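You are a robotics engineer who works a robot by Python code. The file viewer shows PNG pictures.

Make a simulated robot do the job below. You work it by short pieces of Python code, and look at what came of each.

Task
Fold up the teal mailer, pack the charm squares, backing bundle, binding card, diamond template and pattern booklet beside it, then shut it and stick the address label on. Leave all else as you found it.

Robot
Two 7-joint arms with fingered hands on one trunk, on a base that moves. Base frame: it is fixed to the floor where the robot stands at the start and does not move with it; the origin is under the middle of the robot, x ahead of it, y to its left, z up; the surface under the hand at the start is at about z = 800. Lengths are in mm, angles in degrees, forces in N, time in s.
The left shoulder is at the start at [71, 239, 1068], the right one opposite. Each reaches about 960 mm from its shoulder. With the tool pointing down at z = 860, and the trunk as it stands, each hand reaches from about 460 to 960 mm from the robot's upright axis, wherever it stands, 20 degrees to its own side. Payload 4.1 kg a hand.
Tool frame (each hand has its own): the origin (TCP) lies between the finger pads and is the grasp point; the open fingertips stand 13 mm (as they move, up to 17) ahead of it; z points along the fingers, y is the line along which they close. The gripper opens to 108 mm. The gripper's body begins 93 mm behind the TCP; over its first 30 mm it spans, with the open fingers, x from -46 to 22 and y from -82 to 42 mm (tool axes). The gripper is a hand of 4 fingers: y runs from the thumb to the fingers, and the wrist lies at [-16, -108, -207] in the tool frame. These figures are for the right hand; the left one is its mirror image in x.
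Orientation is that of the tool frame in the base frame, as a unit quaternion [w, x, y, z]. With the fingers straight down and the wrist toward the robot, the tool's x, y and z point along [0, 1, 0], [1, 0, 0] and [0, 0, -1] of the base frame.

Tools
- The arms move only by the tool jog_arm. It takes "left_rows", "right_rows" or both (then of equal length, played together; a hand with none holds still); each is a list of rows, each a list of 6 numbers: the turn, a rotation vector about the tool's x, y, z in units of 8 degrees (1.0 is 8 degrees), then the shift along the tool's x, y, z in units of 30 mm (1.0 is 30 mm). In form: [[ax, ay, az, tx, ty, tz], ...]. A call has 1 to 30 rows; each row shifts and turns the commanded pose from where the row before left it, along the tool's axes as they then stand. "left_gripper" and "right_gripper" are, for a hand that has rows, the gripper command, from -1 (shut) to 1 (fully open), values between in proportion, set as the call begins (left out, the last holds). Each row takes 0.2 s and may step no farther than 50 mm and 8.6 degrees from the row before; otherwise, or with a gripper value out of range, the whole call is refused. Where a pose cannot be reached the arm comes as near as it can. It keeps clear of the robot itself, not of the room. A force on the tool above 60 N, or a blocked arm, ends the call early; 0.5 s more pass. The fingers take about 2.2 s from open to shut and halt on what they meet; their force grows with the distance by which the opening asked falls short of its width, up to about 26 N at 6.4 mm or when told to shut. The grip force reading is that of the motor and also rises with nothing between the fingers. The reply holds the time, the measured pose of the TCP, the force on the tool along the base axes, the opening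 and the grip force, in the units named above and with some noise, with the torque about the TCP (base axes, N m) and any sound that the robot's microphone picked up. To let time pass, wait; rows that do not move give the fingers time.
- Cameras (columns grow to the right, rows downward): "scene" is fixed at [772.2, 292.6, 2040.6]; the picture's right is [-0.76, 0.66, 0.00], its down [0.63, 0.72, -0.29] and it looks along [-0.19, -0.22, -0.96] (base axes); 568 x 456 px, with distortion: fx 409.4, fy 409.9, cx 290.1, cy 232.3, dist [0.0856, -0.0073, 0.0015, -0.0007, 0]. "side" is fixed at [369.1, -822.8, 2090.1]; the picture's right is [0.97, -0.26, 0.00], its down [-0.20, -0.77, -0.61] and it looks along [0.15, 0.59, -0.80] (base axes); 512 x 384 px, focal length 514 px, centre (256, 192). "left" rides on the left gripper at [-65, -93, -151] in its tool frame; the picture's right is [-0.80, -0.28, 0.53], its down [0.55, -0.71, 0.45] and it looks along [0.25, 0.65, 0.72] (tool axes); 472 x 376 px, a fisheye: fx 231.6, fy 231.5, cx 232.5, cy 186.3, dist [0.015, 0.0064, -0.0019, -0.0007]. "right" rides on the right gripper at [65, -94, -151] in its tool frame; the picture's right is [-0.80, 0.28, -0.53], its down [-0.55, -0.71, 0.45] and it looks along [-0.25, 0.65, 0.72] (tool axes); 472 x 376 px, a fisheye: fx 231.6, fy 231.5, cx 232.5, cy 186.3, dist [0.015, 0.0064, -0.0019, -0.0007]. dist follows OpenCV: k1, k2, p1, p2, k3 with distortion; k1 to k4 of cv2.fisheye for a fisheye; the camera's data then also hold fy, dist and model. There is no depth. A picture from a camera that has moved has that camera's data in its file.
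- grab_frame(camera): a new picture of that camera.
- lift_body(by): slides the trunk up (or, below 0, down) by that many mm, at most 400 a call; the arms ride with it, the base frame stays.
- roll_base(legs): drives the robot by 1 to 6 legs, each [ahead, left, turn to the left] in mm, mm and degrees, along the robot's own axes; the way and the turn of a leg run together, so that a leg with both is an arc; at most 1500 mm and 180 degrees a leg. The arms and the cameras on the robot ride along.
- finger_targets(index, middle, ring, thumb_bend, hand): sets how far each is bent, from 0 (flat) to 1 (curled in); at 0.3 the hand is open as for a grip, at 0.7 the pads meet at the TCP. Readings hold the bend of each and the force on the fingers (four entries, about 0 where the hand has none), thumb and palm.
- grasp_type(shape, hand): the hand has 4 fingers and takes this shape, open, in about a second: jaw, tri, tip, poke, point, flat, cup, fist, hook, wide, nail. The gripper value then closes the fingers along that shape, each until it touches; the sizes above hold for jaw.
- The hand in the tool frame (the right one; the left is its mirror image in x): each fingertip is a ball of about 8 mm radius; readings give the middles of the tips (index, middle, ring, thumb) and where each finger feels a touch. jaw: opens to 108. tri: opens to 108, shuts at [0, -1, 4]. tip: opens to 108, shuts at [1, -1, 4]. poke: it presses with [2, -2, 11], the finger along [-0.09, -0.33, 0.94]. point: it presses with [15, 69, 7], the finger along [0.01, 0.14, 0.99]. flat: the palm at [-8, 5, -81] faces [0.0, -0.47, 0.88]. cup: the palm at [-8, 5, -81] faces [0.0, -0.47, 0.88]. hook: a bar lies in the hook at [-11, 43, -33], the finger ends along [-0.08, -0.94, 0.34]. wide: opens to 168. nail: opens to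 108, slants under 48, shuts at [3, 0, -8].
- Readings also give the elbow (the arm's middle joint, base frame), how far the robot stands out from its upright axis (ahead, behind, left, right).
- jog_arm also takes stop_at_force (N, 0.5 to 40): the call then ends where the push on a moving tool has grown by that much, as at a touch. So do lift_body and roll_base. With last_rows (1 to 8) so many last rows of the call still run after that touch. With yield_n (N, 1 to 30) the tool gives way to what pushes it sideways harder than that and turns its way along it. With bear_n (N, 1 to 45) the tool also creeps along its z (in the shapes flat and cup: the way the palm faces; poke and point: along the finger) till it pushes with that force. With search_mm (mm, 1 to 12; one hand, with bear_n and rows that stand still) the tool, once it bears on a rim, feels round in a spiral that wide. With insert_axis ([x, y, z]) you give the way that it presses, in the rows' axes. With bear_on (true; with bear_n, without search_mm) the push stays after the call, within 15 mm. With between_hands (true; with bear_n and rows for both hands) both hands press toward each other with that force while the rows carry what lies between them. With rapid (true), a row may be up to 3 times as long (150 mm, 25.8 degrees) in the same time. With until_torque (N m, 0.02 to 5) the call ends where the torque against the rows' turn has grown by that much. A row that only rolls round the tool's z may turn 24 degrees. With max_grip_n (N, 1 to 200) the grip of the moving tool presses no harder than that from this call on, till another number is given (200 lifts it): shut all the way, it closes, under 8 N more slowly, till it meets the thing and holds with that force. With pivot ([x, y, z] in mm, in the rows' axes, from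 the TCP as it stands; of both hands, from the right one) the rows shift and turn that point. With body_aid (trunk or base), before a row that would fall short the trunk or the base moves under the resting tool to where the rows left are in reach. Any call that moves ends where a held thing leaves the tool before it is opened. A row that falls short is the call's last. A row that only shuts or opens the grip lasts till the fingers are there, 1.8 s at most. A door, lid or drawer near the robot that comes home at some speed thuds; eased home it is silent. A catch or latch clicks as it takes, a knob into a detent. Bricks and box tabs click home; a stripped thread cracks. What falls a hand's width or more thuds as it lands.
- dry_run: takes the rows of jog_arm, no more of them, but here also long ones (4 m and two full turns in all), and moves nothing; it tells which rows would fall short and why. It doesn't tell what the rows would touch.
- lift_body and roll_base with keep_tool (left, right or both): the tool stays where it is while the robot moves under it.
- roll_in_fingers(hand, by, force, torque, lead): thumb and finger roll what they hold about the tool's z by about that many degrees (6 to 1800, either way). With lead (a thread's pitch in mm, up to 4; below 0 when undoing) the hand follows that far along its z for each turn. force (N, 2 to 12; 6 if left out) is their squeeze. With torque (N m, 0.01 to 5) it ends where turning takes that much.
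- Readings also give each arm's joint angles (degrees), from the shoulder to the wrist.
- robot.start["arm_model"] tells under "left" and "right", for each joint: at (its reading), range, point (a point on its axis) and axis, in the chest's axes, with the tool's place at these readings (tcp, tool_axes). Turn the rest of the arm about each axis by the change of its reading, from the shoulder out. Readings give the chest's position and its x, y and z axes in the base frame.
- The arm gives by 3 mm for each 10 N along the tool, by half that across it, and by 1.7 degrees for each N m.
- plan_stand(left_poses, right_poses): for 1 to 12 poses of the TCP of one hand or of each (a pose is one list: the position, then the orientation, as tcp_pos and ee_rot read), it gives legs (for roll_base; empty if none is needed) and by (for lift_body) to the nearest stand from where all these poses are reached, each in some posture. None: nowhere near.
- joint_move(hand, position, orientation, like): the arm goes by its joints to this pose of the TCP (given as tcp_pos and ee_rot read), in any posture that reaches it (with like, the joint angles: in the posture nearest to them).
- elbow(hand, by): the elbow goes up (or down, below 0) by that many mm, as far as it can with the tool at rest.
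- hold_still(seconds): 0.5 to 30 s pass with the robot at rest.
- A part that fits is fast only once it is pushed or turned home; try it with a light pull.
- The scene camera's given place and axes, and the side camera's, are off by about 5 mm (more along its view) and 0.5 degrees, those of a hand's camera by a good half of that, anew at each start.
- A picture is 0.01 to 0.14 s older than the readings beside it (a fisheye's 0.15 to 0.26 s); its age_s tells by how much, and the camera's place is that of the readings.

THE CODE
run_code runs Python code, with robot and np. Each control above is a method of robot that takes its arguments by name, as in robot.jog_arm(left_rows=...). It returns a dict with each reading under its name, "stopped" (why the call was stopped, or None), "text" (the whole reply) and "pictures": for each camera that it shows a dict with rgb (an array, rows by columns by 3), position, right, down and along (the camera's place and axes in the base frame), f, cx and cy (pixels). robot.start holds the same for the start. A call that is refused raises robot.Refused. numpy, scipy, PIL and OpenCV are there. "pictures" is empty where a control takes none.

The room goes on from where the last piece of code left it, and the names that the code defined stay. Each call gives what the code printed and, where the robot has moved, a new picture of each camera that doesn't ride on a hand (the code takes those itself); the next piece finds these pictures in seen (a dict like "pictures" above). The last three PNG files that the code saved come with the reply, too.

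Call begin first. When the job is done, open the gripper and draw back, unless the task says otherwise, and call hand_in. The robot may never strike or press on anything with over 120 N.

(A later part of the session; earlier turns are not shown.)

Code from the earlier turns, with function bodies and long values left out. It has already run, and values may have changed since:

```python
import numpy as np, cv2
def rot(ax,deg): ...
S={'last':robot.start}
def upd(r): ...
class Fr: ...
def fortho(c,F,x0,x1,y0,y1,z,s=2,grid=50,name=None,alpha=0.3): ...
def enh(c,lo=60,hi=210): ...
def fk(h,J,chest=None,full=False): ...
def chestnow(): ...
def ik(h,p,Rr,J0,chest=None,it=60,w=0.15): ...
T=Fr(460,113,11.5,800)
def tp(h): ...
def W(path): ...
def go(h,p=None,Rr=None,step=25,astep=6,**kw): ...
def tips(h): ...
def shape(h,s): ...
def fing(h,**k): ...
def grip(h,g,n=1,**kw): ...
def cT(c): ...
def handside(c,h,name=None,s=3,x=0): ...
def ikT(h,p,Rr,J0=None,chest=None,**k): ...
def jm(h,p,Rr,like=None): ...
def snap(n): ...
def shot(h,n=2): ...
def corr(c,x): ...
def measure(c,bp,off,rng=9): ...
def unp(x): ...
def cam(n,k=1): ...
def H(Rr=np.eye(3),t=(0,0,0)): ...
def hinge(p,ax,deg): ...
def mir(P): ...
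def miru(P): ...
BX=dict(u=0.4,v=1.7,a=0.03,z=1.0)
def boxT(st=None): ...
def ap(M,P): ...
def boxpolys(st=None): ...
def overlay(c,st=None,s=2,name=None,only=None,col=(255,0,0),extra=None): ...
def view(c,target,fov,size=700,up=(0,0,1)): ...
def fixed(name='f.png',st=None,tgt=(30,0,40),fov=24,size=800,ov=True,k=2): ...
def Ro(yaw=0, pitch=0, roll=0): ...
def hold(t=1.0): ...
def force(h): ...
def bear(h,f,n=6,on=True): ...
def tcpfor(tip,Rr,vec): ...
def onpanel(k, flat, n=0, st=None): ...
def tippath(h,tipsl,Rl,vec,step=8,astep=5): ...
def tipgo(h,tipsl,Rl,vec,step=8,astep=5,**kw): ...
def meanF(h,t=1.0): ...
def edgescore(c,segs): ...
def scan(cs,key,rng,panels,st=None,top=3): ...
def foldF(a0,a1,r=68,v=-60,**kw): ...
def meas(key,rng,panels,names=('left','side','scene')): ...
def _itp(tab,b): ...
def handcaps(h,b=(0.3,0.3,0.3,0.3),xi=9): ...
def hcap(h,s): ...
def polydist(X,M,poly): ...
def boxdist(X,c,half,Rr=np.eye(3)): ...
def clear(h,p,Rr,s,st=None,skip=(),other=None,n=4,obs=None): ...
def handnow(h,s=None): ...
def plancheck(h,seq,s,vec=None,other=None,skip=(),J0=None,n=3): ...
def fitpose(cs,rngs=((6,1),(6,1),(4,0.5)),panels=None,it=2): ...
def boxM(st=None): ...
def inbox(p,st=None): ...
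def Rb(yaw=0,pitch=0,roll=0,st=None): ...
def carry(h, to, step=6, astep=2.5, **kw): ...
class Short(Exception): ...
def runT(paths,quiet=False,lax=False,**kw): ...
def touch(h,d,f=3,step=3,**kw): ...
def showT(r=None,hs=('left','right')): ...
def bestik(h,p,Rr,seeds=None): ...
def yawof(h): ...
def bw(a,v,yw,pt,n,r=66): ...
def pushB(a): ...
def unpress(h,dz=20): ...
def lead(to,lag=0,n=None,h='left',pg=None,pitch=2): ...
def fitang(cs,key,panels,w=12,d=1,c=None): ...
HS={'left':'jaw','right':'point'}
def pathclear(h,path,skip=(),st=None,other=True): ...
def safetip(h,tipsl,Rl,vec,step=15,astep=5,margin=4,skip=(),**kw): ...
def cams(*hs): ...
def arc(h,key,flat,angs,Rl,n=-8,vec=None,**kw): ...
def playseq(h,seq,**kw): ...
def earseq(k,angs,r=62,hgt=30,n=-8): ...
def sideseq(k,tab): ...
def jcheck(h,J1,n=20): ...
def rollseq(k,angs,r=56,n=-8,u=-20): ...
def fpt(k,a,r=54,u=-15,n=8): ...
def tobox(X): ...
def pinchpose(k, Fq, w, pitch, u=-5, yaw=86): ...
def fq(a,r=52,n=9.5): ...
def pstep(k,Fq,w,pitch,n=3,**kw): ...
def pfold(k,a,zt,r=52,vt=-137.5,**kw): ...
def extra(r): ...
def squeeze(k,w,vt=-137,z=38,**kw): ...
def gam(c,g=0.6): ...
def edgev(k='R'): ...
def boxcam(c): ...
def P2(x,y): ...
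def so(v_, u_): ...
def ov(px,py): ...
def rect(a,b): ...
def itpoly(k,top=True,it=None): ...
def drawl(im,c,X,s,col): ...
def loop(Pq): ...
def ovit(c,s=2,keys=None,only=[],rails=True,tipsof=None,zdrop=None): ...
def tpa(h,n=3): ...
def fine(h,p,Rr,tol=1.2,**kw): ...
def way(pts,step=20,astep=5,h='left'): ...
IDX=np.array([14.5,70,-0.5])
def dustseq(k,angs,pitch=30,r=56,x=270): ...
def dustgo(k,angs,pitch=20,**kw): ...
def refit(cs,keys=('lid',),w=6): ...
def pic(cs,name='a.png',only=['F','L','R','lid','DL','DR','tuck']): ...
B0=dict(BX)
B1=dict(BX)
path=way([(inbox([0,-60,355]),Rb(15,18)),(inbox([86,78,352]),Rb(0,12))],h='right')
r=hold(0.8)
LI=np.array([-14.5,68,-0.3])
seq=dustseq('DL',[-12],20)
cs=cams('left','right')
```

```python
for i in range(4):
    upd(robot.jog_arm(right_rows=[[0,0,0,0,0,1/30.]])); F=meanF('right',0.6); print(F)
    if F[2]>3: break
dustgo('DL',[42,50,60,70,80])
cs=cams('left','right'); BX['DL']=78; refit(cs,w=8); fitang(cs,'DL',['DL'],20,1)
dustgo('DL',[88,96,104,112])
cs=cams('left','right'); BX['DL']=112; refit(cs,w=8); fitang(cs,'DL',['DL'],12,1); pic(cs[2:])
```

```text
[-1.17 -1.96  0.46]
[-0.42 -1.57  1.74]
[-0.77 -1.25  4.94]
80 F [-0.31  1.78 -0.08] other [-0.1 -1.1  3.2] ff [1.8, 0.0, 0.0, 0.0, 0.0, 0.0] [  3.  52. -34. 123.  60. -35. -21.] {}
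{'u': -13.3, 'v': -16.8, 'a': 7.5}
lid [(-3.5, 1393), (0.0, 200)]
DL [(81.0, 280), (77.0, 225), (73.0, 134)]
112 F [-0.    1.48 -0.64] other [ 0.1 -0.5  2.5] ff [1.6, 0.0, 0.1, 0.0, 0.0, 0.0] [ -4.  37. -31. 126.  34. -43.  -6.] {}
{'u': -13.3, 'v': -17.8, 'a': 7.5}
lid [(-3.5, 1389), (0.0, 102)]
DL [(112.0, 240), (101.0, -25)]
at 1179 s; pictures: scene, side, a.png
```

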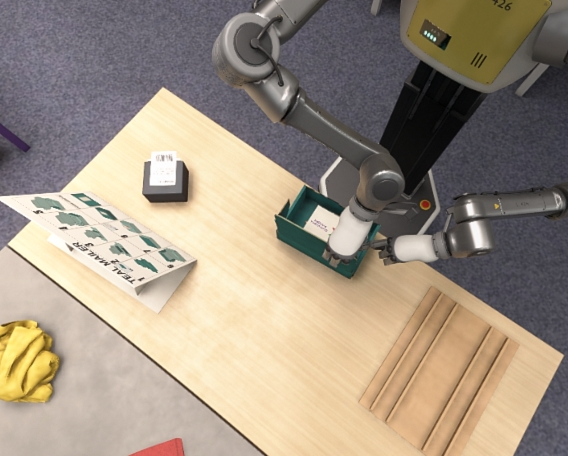

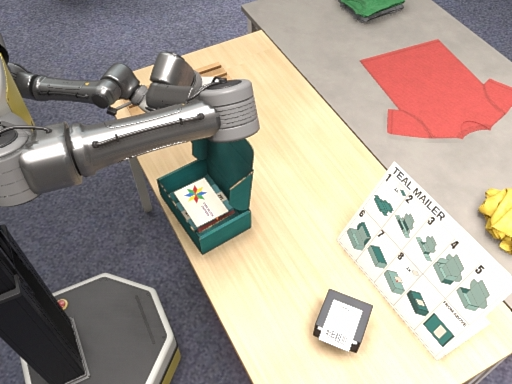

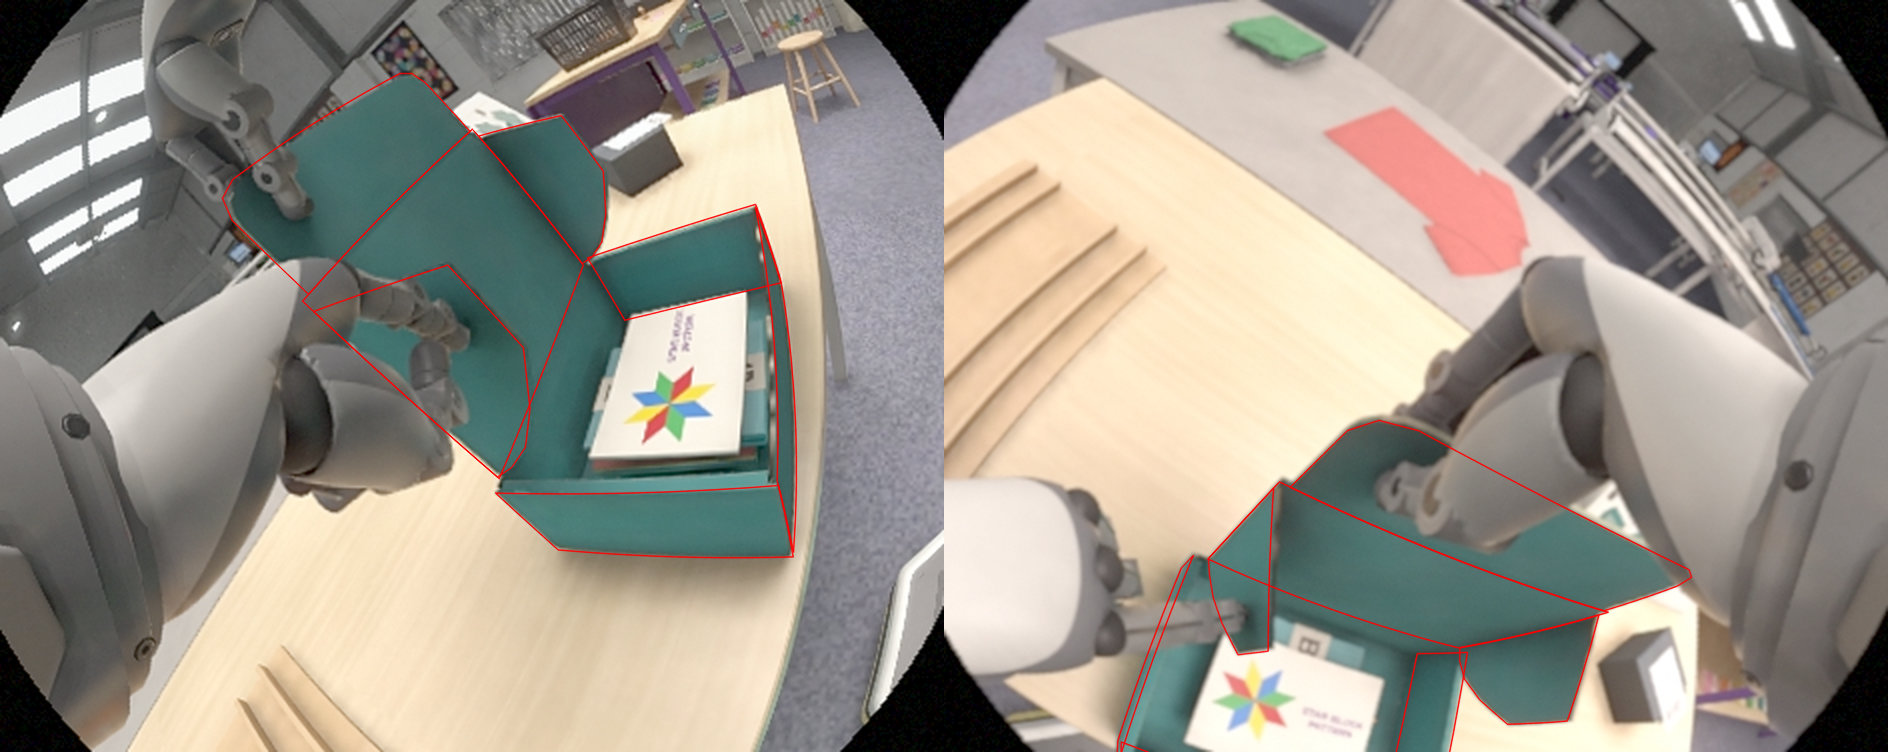

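```python
dustgo('DL',[116,120]); dustgo('DL',[112,104,96]); dustgo('DL',[90,84,76,68]); hold(1)
cs=cams('left','right'); refit(cs); fitang(cs,'DL',['DL'],15,1,c=85); fitang(cs,'DR',['DR'],10,1); pic(cs[2:])
```

```text
120 F [-0.95  1.31 -0.09] other [-0.2  0.   4.3] ff [1.6, 0.0, 0.0, 0.0, 0.0, 0.0] [ -6.  34. -31. 127.  29. -44.  -4.] {}
96 F [-0.32  0.85 -0.43] other [-0.7 -1.4  3.9] ff [0.8, 0.0, 0.1, 0.0, 0.0, 0.0] [ -2.  44. -32. 125.  44. -38. -11.] {}
68 F [-0.12  0.32  0.22] other [ 0.2 -0.6  2.6] ff [0.0, 0.1, 0.0, 0.0, 0.0, 0.0] [  8.  57. -38. 120.  72. -32. -29.] {}
{'u': -14.1, 'v': -17.1, 'a': 7.5}
lid [(-3.5, 1375), (0.0, 61)]
DL [(85.0, 209), (81.0, 117), (100.0, 30)]
DR [(88.0, 251)]
at 1187 s; pictures: scene, side, a.png
```

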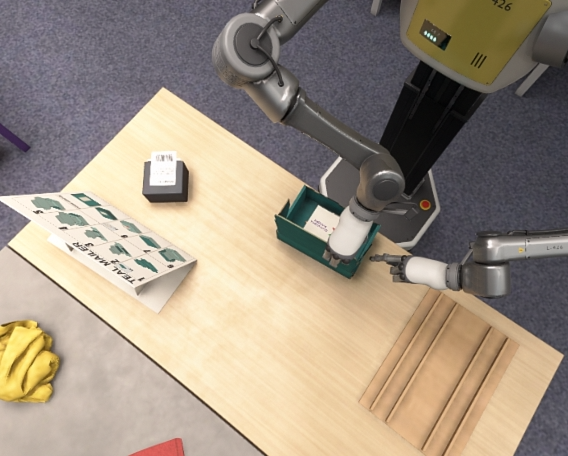

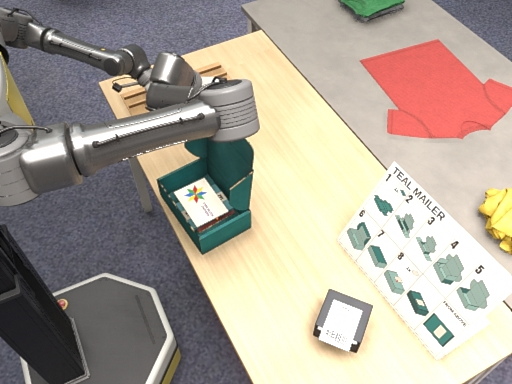

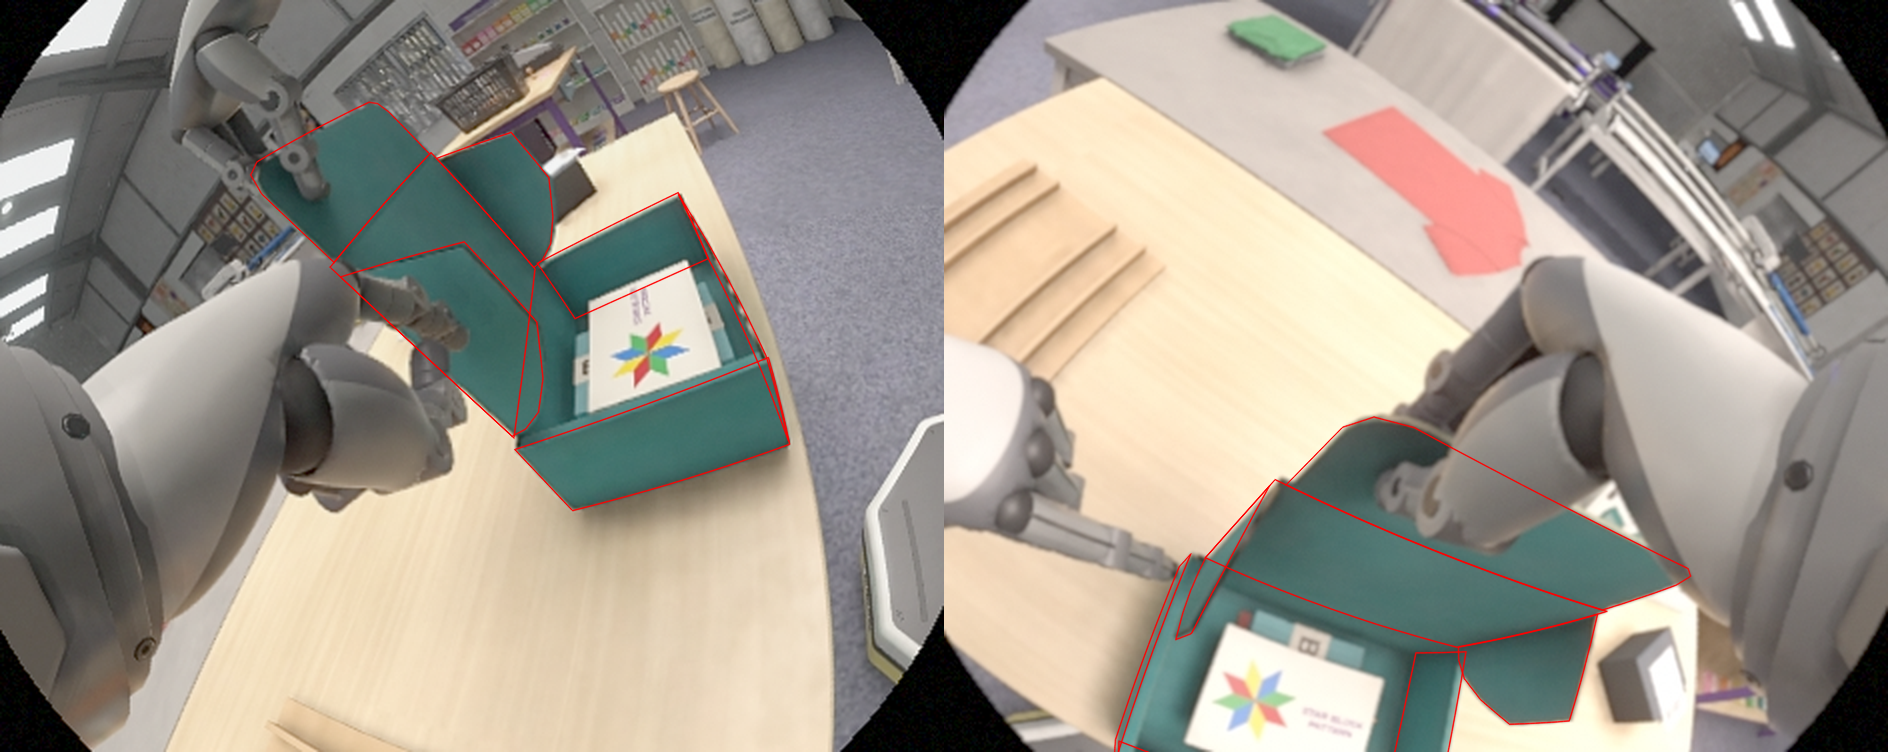

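```python
grip('right',0,3); HS['right']=(0.5,0.5,0.5,0.5)
p,Rr=tp('right'); go('right',p+[0,0,55],Rb(-5,12),step=10,stop_at_force=3,quiet=True)
go('right',inbox([80,-30,360]),Rb(0,15),quiet=True)
Rl=Rb(-35,15)
safetip('left',[inbox([10,185,195]),inbox([-110,175,130]),inbox([-112,60,45])],[Rb(-65,20),Rb(-50,15),Rl],LI)
showT()
p,Rr=tp('left')
go('left',p+rot('z',4)@np.array([48,0,0]),Rr,step=4,stop_at_force=6,lax=True)
p,Rr=tp('left'); go('left',p+[-20,0,0],Rr,step=8,quiet=True)
cs=cams('left','right'); BX.update(u=10,v=-17,a=1,lid=0); fitpose(cs,((12,2),(12,2),(8,1)),panels=['base','F','B','L','R'],it=3); fitang(cs,'lid',['lid','tuck'],6,0.5); pic(cs[2:])
```

```text
clear (18, 'idx3', 'F', 26, 35)
t 1199.3 
  left p [-184.5   71.5   27.6] F [ 1.5 -0.2 -0.4] w 0.0 ff [0.0, 0.0, 0.0, 0.0, 0.0, 0.0] J [-38   2 -32 114  -2 -29 -15]
  right p [ 70.8 -35.4 360.6] F [0.  0.6 0.1] w 53.3 ff [0.1, 0.0, 0.0, 0.1, 0.1, 0.0] J [  89   44 -111  133   17  -80  122]
t 1202.1 
  left p [-138.8   77.6   28. ] F [-0.7  0.6  0.1] w 0.0 ff [1.3, 0.0, 0.0, 0.1, 0.0, 0.0] J [-31   3 -32 111  -3 -32 -10]
   left_touch [[-10.8, 75.2, 5.3], None, None, None]
{'u': 9.7, 'v': -19.7, 'a': 1.3}
lid [(0.5, 950), (6.0, 177)]
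at 1203 s; pictures: scene, side, a.png
```

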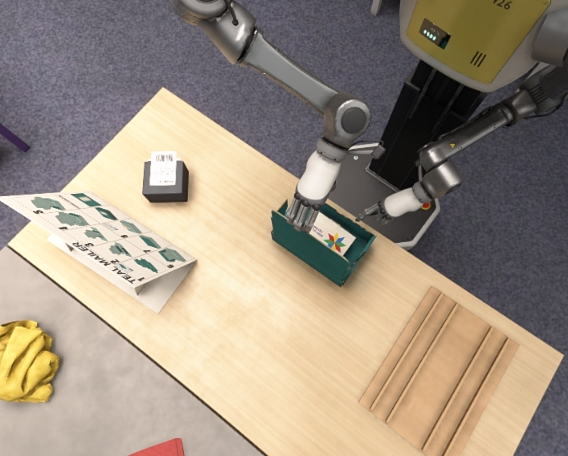

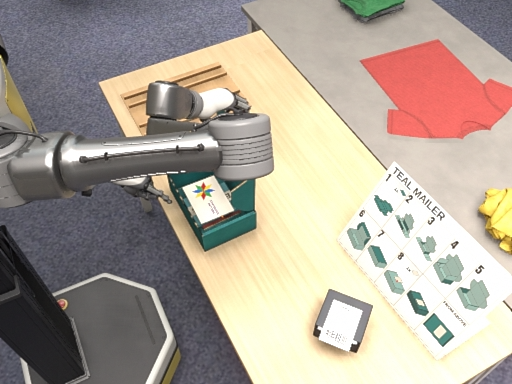

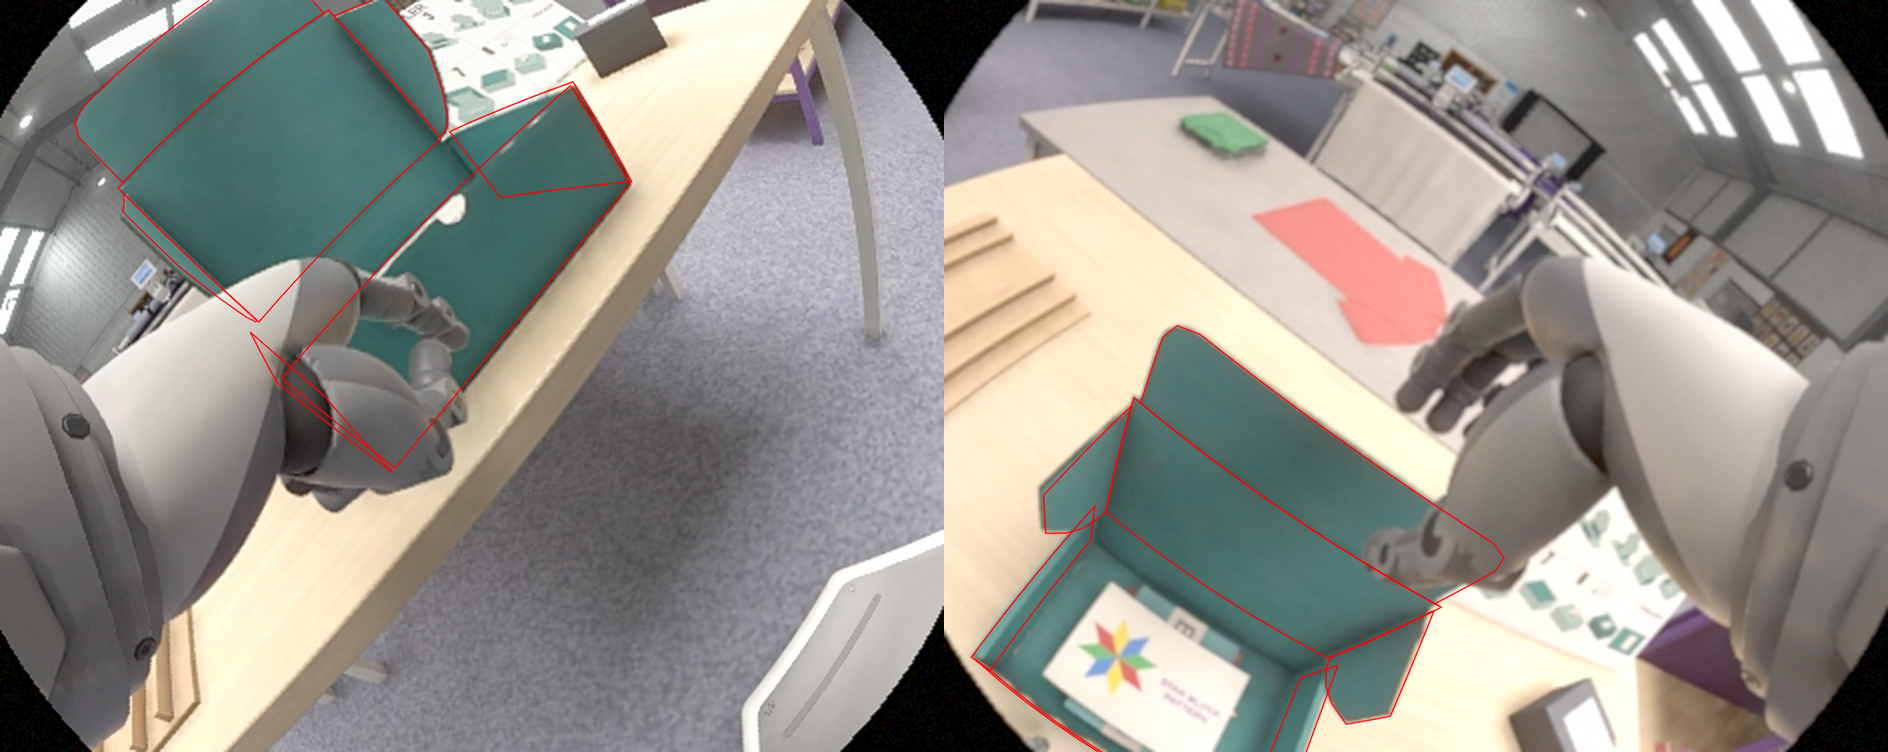

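```python
safetip('left',[inbox([-125,120,110]),inbox([-60,230,230]),inbox([0,250,260])],[Rb(-45,15),Rb(-60,25),Rb(-65,35)],LI)
showT()
PV=np.array([0,-3,3.5])
def tuckpose(a,pitch,r=40,v=8,st=None):
    s=dict(st or {}); s['tuck']=a; Rr=Rb(0,pitch)
    return onpanel('tuck',(331+r,v),0,s)-Rr@PV,Rr
J=S['last']['right_joint angles']
for a,pt in ((0,2),(0,20),(20,40),(40,60),(60,76),(80,82),(100,84)):
    p,Rr=tuckpose(a,pt); J,e,m=ikT('right',p,Rr,J)
    print(a,pt,tobox(p).round(),J.round(),round(e,1),round(m),clear('right',p,Rr,'shut',{'tuck':a},skip=[(n,'tuck') for n in ('idx3','mid3','ring3','th3')],other=handnow('left','point')))
print(T.l(S['last']['right_elbow']))
```

```text
clear (21, 'idx3', 'F', 0, 35)
t 1209.0 
  left p [ -9.1 287.7 218.6] F [ 0.5 -0.9  0.1] w 103.5 ff [0.0, 0.0, 0.0, 0.0, 0.1, 0.0] J [ 37  82 -93 111  40  33  11]
  right p [ 71.2 -34.2 361. ] F [1.2 0.1 0. ] w 53.3 ff [0.0, 0.0, 0.0, 0.1, 0.1, 0.0] J [  89   44 -111  133   16  -80  122]
0 2 [ 93.   8. 293.] [ 61.  33. -79. 116.  26. -89.  94.] 0.0 26 [(1, 'th2', 'tuck'), (31, 'th3', 'lid'), (101, 'ring3', 'DR'), (102, 'idx3', 'DL')]
0 20 [ 91.   8. 293.] [ 32.  17. -58. 113. -16. -89.  66.] 0.0 26 [(0, 'idx2', 'tuck'), (29, 'th3', 'lid'), (102, 'ring3', 'DR'), (103, 'idx3', 'DL')]
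20 40 [ 76.   8. 291.] [ 13.  10. -52. 109. -49. -65.  63.] 0.0 33 [(0, 'idx2', 'tuck'), (29, 'th3', 'lid'), (102, 'ring3', 'DR'), (103, 'idx3', 'DL')]
40 60 [ 62.   8. 284.] [ 10.  15. -55.  98. -81. -56.  93.] 0.0 38 [(0, 'idx2', 'tuck'), (29, 'th3', 'lid'), (102, 'ring3', 'DR'), (103, 'idx3', 'DL')]
60 76 [ 52.   8. 273.] [ 16.  19. -64.  86. -98. -70. 115.] 0.0 42 [(2, 'idx2', 'tuck'), (29, 'th3', 'lid'), (98, 'wrist', 'F'), (100, 'ring3', 'DR')]
80 82 [ 47.   8. 260.] [  18.   19.  -67.   80. -103.  -77.  122.] 0.0 38 [(1, 'th2', 'tuck'), (31, 'th3', 'lid'), (69, 'wrist', 'F'), (96, 'ring3', 'DR')]
100 84 [ 46.   8. 246.] [  19.   18.  -69.   75. -105.  -80.  126.] 0.0 35 [(-5, 'th2', 'tuck'), (28, 'idx3', 'lid'), (52, 'wrist', 'F'), (80, 'cam', 'Li')]
[ -51.82500217 -381.62907273  669.6       ]
at 1209 s; pictures: scene, side
```

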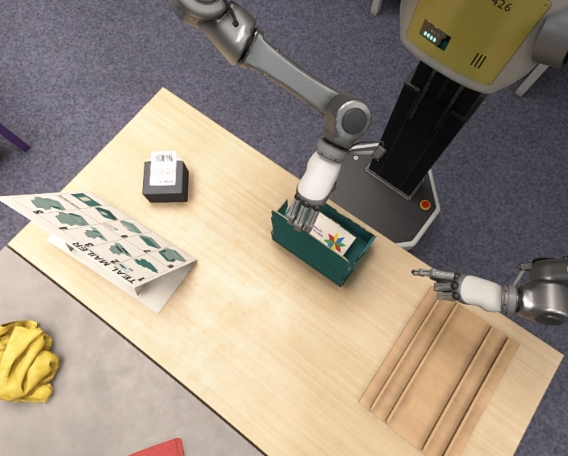

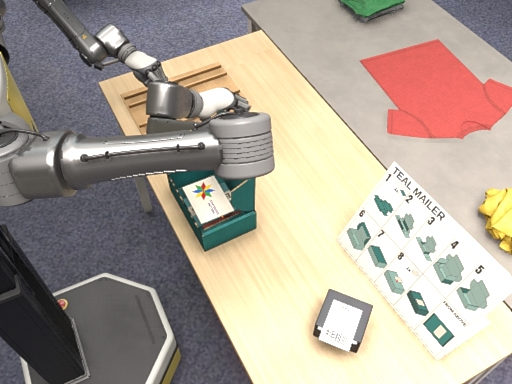

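```python
p,Rr=tuckpose(0,6); go('right',p+[0,0,58],Rb(0,14),quiet=True)
r=upd(robot.elbow(hand='right',by=-200)); showT(r,('right',)); print(T.l(r['right_elbow']))
go('right',p+[1,0,0],Rb(0,4),step=6,stop_at_force=3,quiet=True)
r=grip('right',-1,3); r=hold(0.8); showT(r,('right',)); HS['right']='shut'
def tuckgo(seq,dz=0,**kw):
    pts=[tuckpose(a,pt) for a,pt in seq]; pts=[(p+[0,0,dz],Rr) for p,Rr in pts]
    r=runT({'right':way(pts,4,3,h='right')},quiet=True,**kw); F=meanF('right',0.6); r=S['last']
    print(seq[-1],'F',F,'w',r['right_gripper_width'],'ff',r['right_finger forces'],np.round(r['right_joint angles']),r.get('right_touch'),extra(r))
tuckgo([(0,10),(3,20)],dz=-1); tuckgo([(10,32),(20,43),(28,50)],dz=-1)
cs=cams('left'); BX['tuck']=25
fitpose(cs,((8,2),(6,1.5),(4,1)),panels=['base','F','B','L','R'],it=2); fitang(cs,'lid',['lid','DL','DR'],15,0.5); fitang(cs,'tuck',['tuck'],30,1); pic(cs[2:]); fixed('b.png',tgt=(30,-20,170),fov=24)
```

```text
t 1212.0 
  right p [101.6  -8.9 346.9] F [-0.2  0.4 -0.4] w 53.3 ff [0.0, 0.0, 0.0, 0.0, 0.0, 0.0] J [ 58  32 -75 123  12 -97  91]
[ -79.73727161 -365.33719701  469.6       ]
t 1219.8 
  right p [103.5  -9.2 292.4] F [-0.2 -1.   0.3] w 0.0 ff [17.8, 8.5, 3.0, 0.1, 26.2, 0.1] J [ 56  31 -74 117  20 -92  89]
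   right_touch [[3.4, -0.7, 1.2], [-7.5, 0.1, 2.5], [-27.5, -2.9, -0.4], [1.4, -4.7, 2.2]]
(3, 20) F [-0.02  0.25 -0.14] w 0.0 ff [11.9, 9.4, 3.3, 0.1, 24.6, 0.1] [ 52.  32. -81. 118.  -2. -93.  95.] [[11.4, 0.7, 3.2], [-7.9, -2.1, 2.3], [-26.3, -3.2, -1.5], [0.0, -4.6, 3.7]] {}
(28, 50) F [-1.9   0.3   3.19] w 0.0 ff [11.9, 9.5, 3.7, 0.0, 25.0, 0.1] [ 47.  29. -95. 108. -42. -95. 107.] [[8.7, 1.2, 1.9], [-11.1, -0.7, 2.1], [-27.0, -1.9, -1.8], [-0.3, -4.3, 4.5]] {}
{'u': 4.7, 'v': -12.2, 'a': 1.3}
lid [(3.5, 1722), (15.5, 7), (-10.5, -194)]
tuck [(27.0, 314), (10.0, 265), (55.0, -236)]
at 1226 s; pictures: scene, side, a.png, b.png
```

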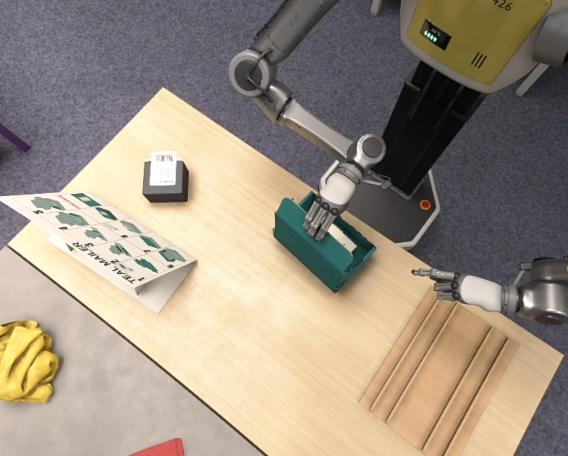

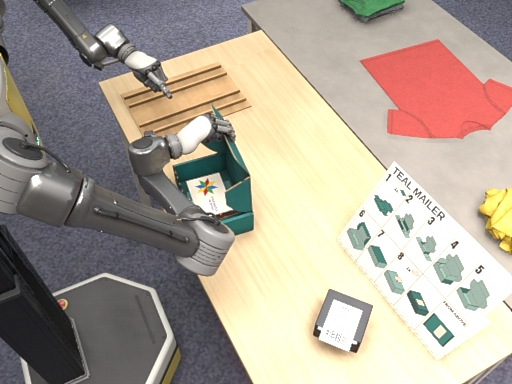

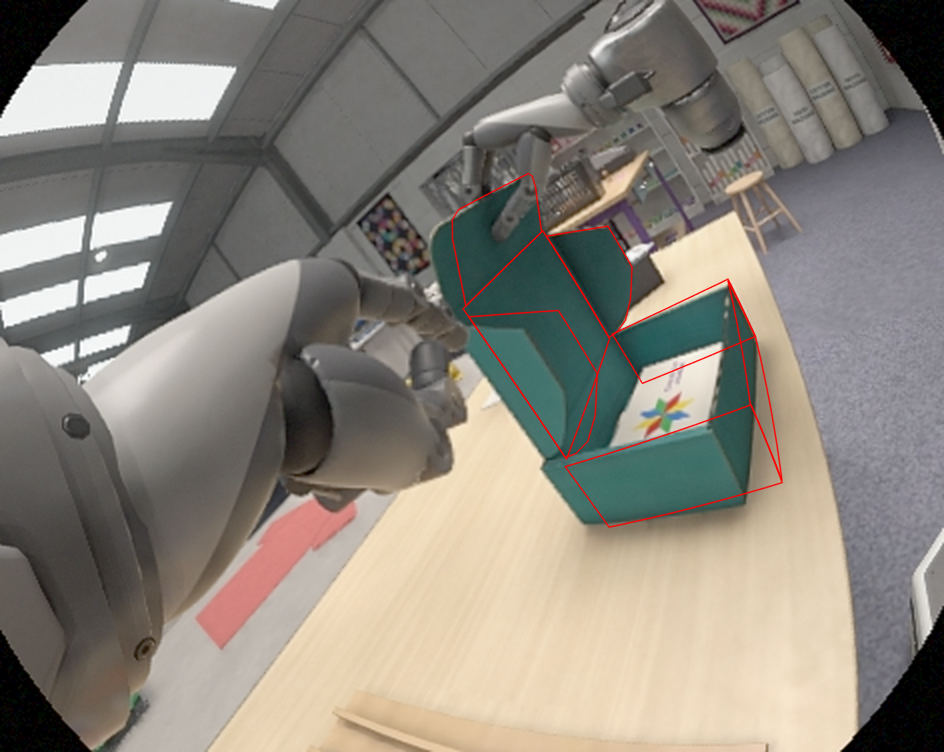

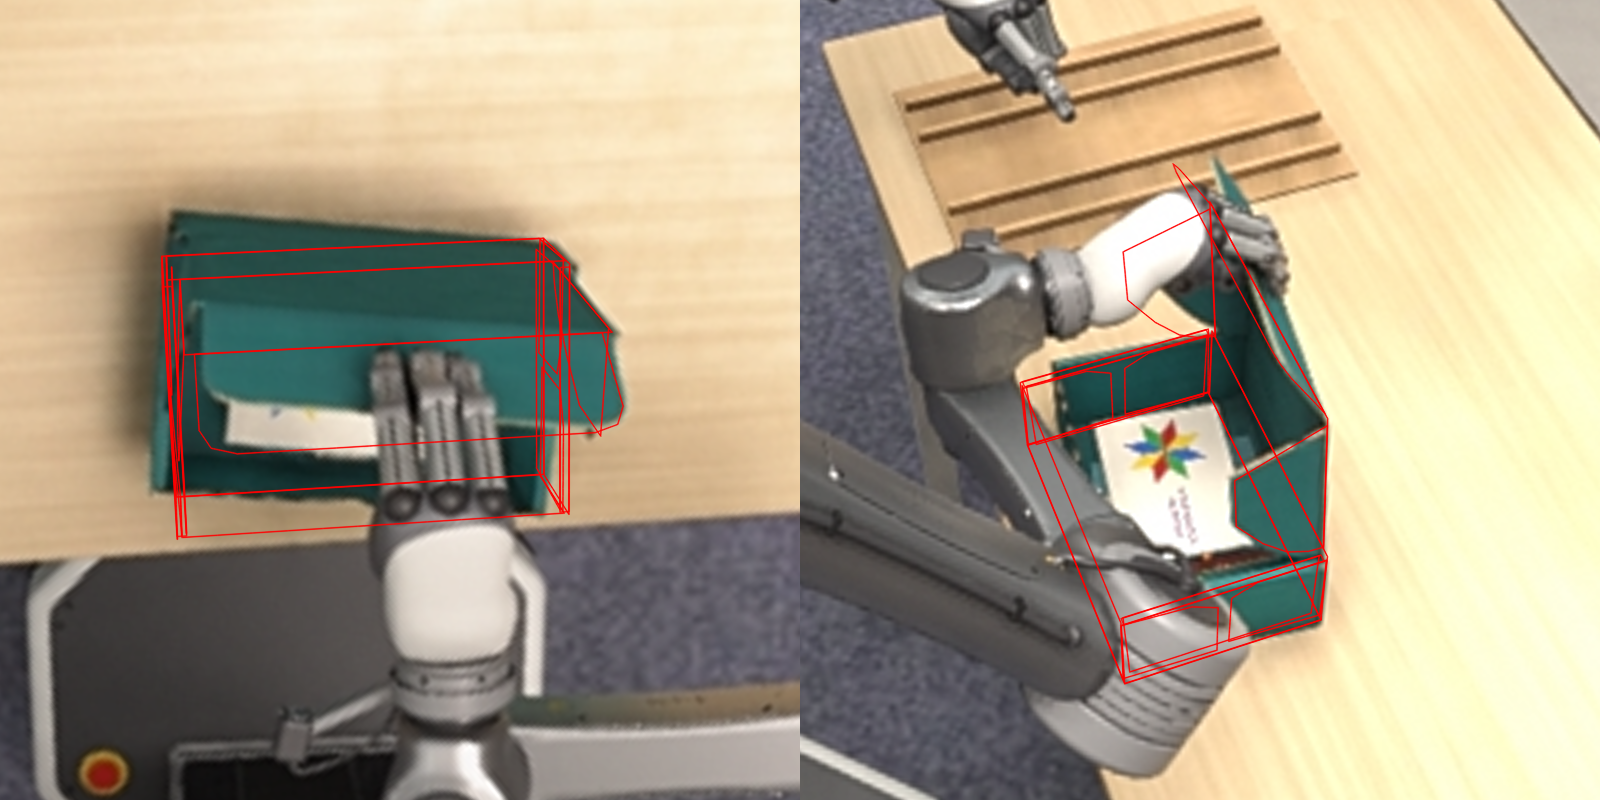

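```python
BX.update(u=20,v=-6,a=-7,lid=4,tuck=22)
fitpose(cs,((10,2),(10,2),(4,1)),panels=['base','F','B','L','R'],it=3); fitang(cs,'lid',['lid','DL','DR'],10,0.5); fitang(cs,'tuck',['tuck'],20,1); pic(cs[2:])
p,Rr=tp('right'); M=boxT()['tuck']; print((p+Rr@PV-M[:3,3])@M[:3,:3]); print(((tips('right')-M[:3,3])@M[:3,:3]).round(1))
```

```text
{'u': 20.7, 'v': -8.0, 'a': -6.2}
lid [(4.5, 2297)]
tuck [(26.0, 622), (12.0, 81), (40.0, -289)]
[371.89712955   5.14882452  -1.50939048]
[[374.9  13.1  -8.8]
 [372.8  -5.7  -8.6]
 [375.8 -22.1  -8.8]
 [371.5   5.2   4.6]]
at 1226 s; pictures: a.png
```

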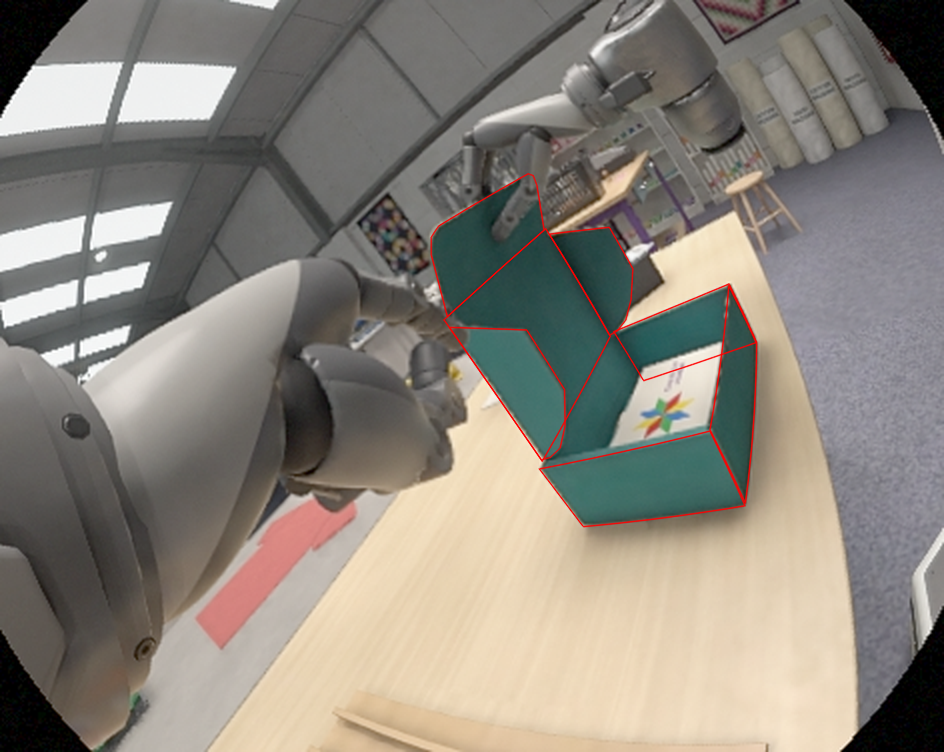

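```python
def setrel():
    global REL
    p,Rr=tp('right'); M=boxT()['tuck']; REL=((p+Rr@PV-M[:3,3])@M[:3,:3],M[:3,:3].T@Rr)
def tuckpose2(a,less):
    M=boxT({'tuck':a})['tuck']; Rr=M[:3,:3]@rot('y',less)@REL[1]
    return ap(M,REL[0])-Rr@PV,Rr
def tuckgo2(seq,**kw):
    pts=[tuckpose2(a,l) for a,l in seq]
    r=runT({'right':way(pts,4,3,h='right')},quiet=True,**kw); F=meanF('right',0.6); r=S['last']; p,Rr=tp('right')
    print(seq[-1],'pitch',round(np.degrees(np.arccos(-Rr[2,2]))),'F',F,'w',r['right_gripper_width'],'ff',r['right_finger forces'],np.round(r['right_joint angles']),extra(r))
def fit3(cs,t0):
    BX['tuck']=t0
    fitpose(cs,((8,2),(8,2),(4,1)),panels=['base','F','B','L','R'],it=3); fitang(cs,'lid',['lid','DL','DR'],12,0.5); fitang(cs,'tuck',['tuck'],16,1); pic(cs[2:])
    M=boxT()['tuck']; print(((tips('right')-M[:3,3])@M[:3,:3]).round(1))
setrel()
for a,l in ((45,2),(65,8),(85,16),(100,28)):
    p,Rr=tuckpose2(a,l); print(a,round(np.degrees(np.arccos(-Rr[2,2]))),clear('right',p,Rr,'shut',{'tuck':a},skip=[(n,'tuck') for n in ('idx3','mid3','ring3','th3')]))
tuckgo2([(35,1),(45,2)]); tuckgo2([(55,5),(65,8)])
cs=cams('left'); fit3(cs,62)
```

```text
45 67 [(2, 'idx2', 'tuck'), (30, 'th3', 'lid'), (100, 'ring3', 'DR'), (105, 'idx3', 'DL')]
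65 81 [(2, 'th2', 'tuck'), (31, 'th3', 'lid'), (86, 'wrist', 'F'), (98, 'ring3', 'DR')]
85 92 [(0, 'th2', 'tuck'), (31, 'th3', 'lid'), (35, 'wrist', 'F'), (56, 'wrist', 'stack')]
100 95 [(-4, 'th2', 'tuck'), (19, 'wrist', 'F'), (30, 'mid3', 'lid'), (36, 'wrist', 'stack')]
(45, 2) pitch 67 F [-1.44 -0.92  5.28] w 0.0 ff [14.8, 10.6, 5.3, 0.0, 28.5, 0.0] [ 44.  26. -99.  96. -61. -98. 111.] {}
(65, 8) pitch 81 F [-1.75 -1.26  6.42] w 0.0 ff [13.4, 11.2, 4.6, 0.1, 24.4, 0.0] [ 38.  22. -96.  83. -78. -99. 116.] {}
{'u': 26.7, 'v': -9.3, 'a': -4.5}
lid [(7.5, 2772)]
tuck [(57.0, 634), (74.0, -71)]
[[374.4  13.8  -7.3]
 [370.8  -4.3  -6.9]
 [375.1 -22.7  -7.3]
 [370.2   4.8   6.6]]
at 1231 s; pictures: scene, side, a.png
```

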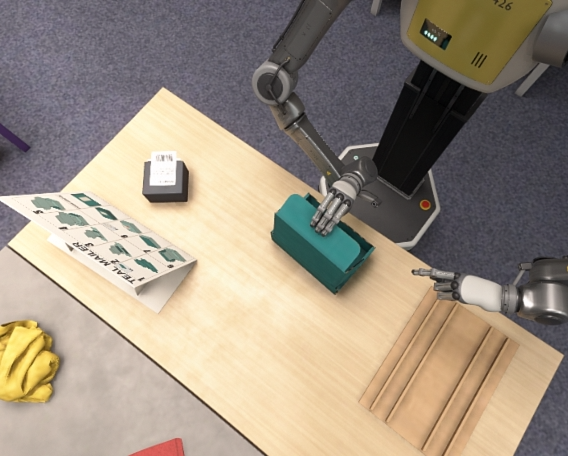

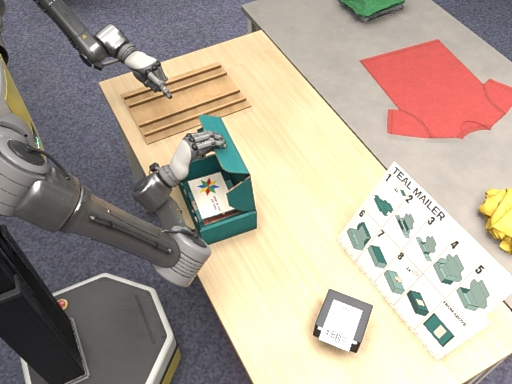

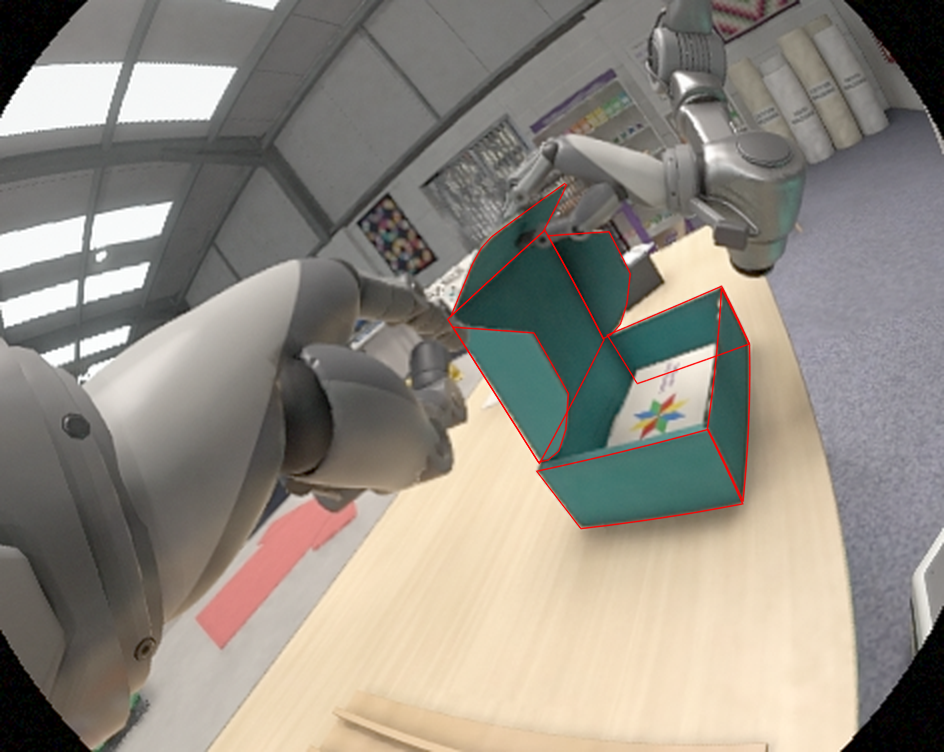

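```python
setrel(); BX['lid']=5
tuckgo2([(66,5),(74,12),(82,19)])
cs=cams('left'); fit3(cs,80)
```

```text
(82, 19) pitch 84 F [-1.23  1.34  6.61] w 0.0 ff [12.8, 10.0, 3.8, 0.1, 20.4, 0.1] [  37.   20.  -96.   76.  -81. -100.  120.] {}
{'u': 27.0, 'v': -9.3, 'a': -4.3}
lid [(5.0, 2819), (15.5, -39)]
tuck [(85.0, 410), (80.0, 348), (64.0, -257)]
[[370.2  12.6  -7.9]
 [368.1  -6.3  -8.6]
 [371.1 -22.3  -9.7]
 [371.1   4.4   3.3]]
at 1233 s; pictures: scene, side, a.png
```

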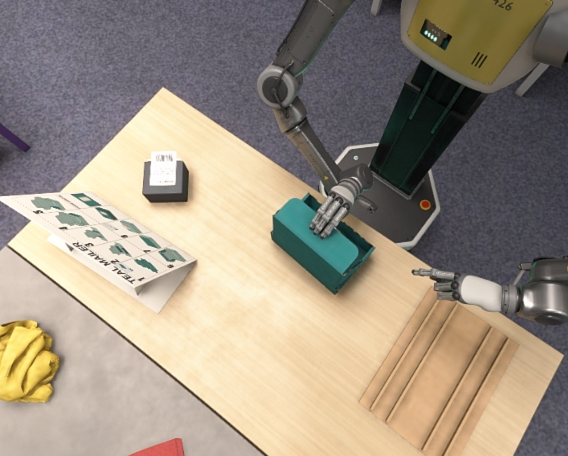

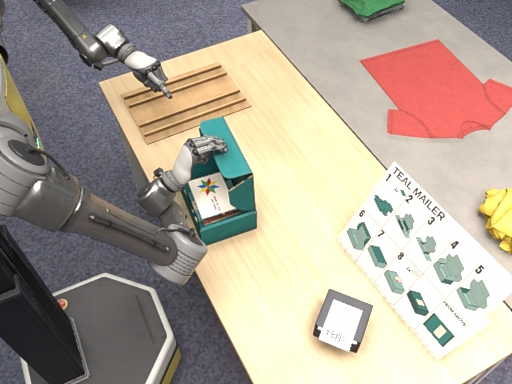

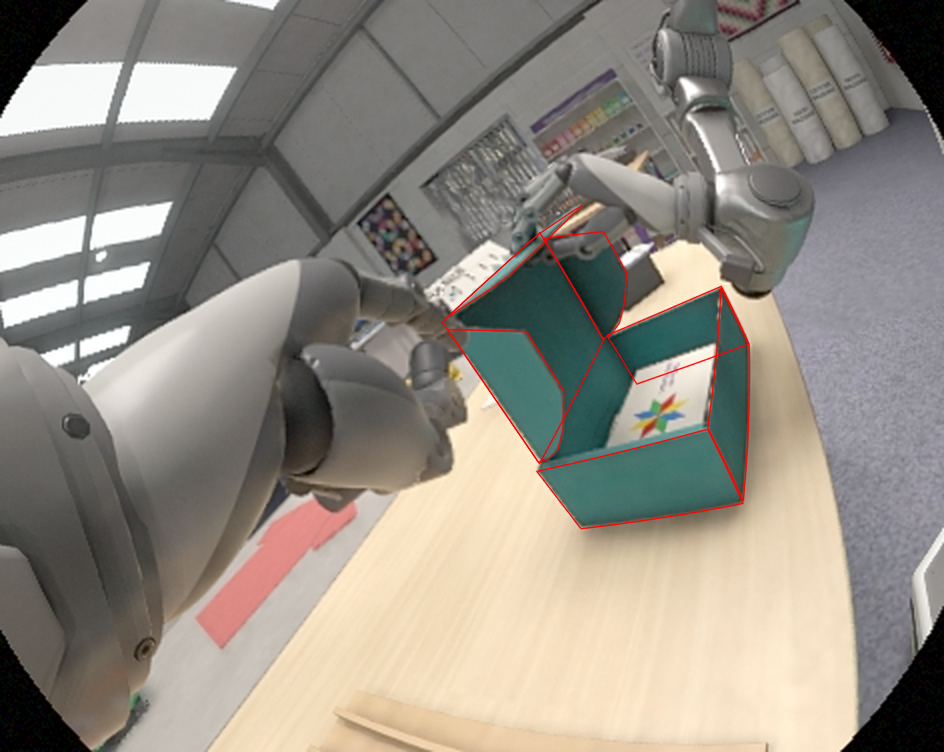

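```python
BX['tuck']=84
b=S['last']['right_bend']; print(b)
r=fing('right',thumb_bend=0.42); r=hold(0.6); showT(r,('right',)); print(r['right_fingertips'],r['right_bend'])
cs=cams('left'); fit3(cs,84)
```

```text
[0.71, 0.71, 0.71, 0.69]
t 1235.0 
  right p [ 61.9  -7.9 252.3] F [-1.5  0.5  3.8] w 37.0 ff [1.7, 1.7, 0.8, 0.1, 0.0, 0.0] J [  37   20  -96   76  -80 -100  120]
   right_touch [[8.3, 0.7, 3.9], [-10.7, -2.7, 4.7], [-26.6, -2.9, 1.0], None]
[[8.4, 6.0, 4.7], [-11.6, 4.3, 3.8], [-26.8, 3.3, 0.7], [-5.0, -44.4, 3.3]] [0.71, 0.71, 0.71, 0.52]
{'u': 27.0, 'v': -9.3, 'a': -4.3}
lid [(4.5, 2942), (15.5, -35)]
tuck [(87.0, 506), (81.0, 361)]
[[369.4  13.2  -8.4]
 [368.9  -6.9  -8.3]
 [371.  -22.3  -8.6]
 [374.5  -4.2  40.5]]
at 1235 s; pictures: scene, side, a.png
```

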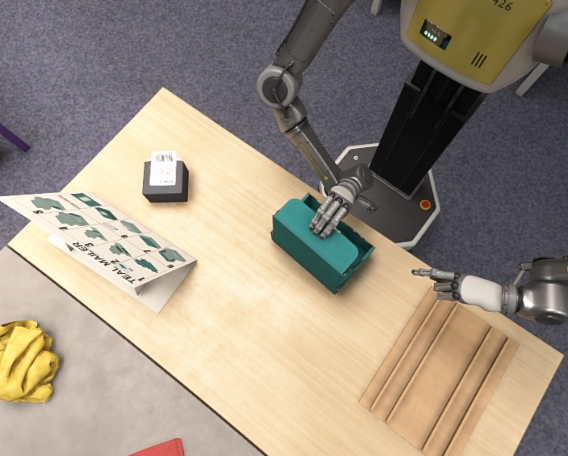

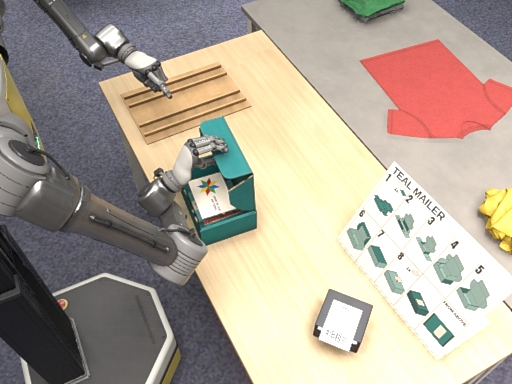

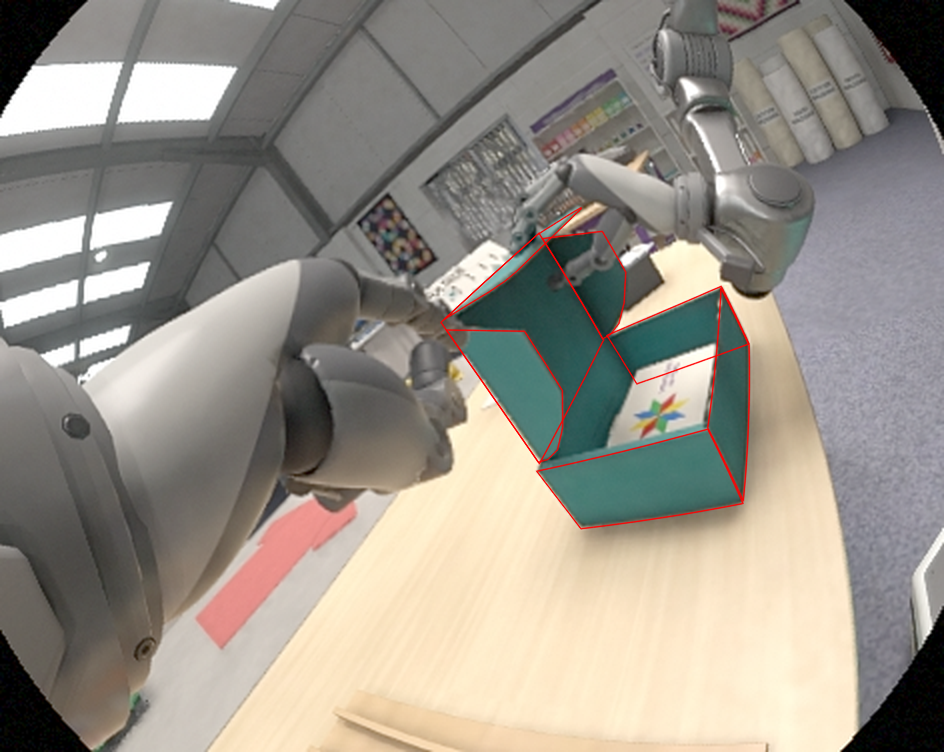

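```python
BX['tuck']=86; setrel()
tuckgo2([(95,9),(104,18)])
cs=cams('left'); fit3(cs,103); pic(cs[2:],'b.png'); setrel()
a0=BX['tuck']
tuckgo2([(a0-8,-6),(a0-16,-12)]); tuckgo2([(a0-24,-16),(a0-32,-20)]); tuckgo2([(a0-40,-24),(a0-48,-28)]); hold(1)
cs=cams('left'); fit3(cs,70)
```

```text
(104, 18) pitch 84 F [-1.24  0.01  5.35] w 37.7 ff [1.7, 2.8, 0.8, 0.0, 0.0, 0.1] [  37.   20.  -96.   73.  -81. -100.  122.] {}
{'u': 27.0, 'v': -9.3, 'a': -4.3}
lid [(4.5, 2928)]
tuck [(102.0, 460), (88.0, 30), (119.0, -582)]
[[368.8  13.6  -7.6]
 [367.3  -5.6  -8.1]
 [370.2 -21.9  -8.2]
 [386.3  -3.8  38.4]]
(86.0, -12) pitch 80 F [-0.36  0.72  2.24] w 37.1 ff [0.9, 1.2, 0.6, 0.1, 0.1, 0.0] [ 37.  22. -95.  80. -78. -98. 118.] {}
(70.0, -20) pitch 72 F [-0.13 -0.47  0.36] w 36.3 ff [0.1, 0.2, 0.0, 0.0, 0.1, 0.1] [ 37.  24. -93.  89. -72. -94. 112.] {}
(54.0, -28) pitch 65 F [-0.23  0.05  0.12] w 36.7 ff [0.0, 0.1, 0.1, 0.0, 0.0, 0.1] [ 38.  26. -91.  96. -64. -91. 107.] {}
{'u': 27.0, 'v': -9.6, 'a': -4.3}
lid [(3.0, 2750)]
tuck [(71.0, 474)]
[[374.9  14.5 -18.1]
 [372.8  -4.7 -17.1]
 [375.  -21.  -17.1]
 [380.3  -2.4  30.4]]
at 1243 s; pictures: scene, side, b.png, a.png
```

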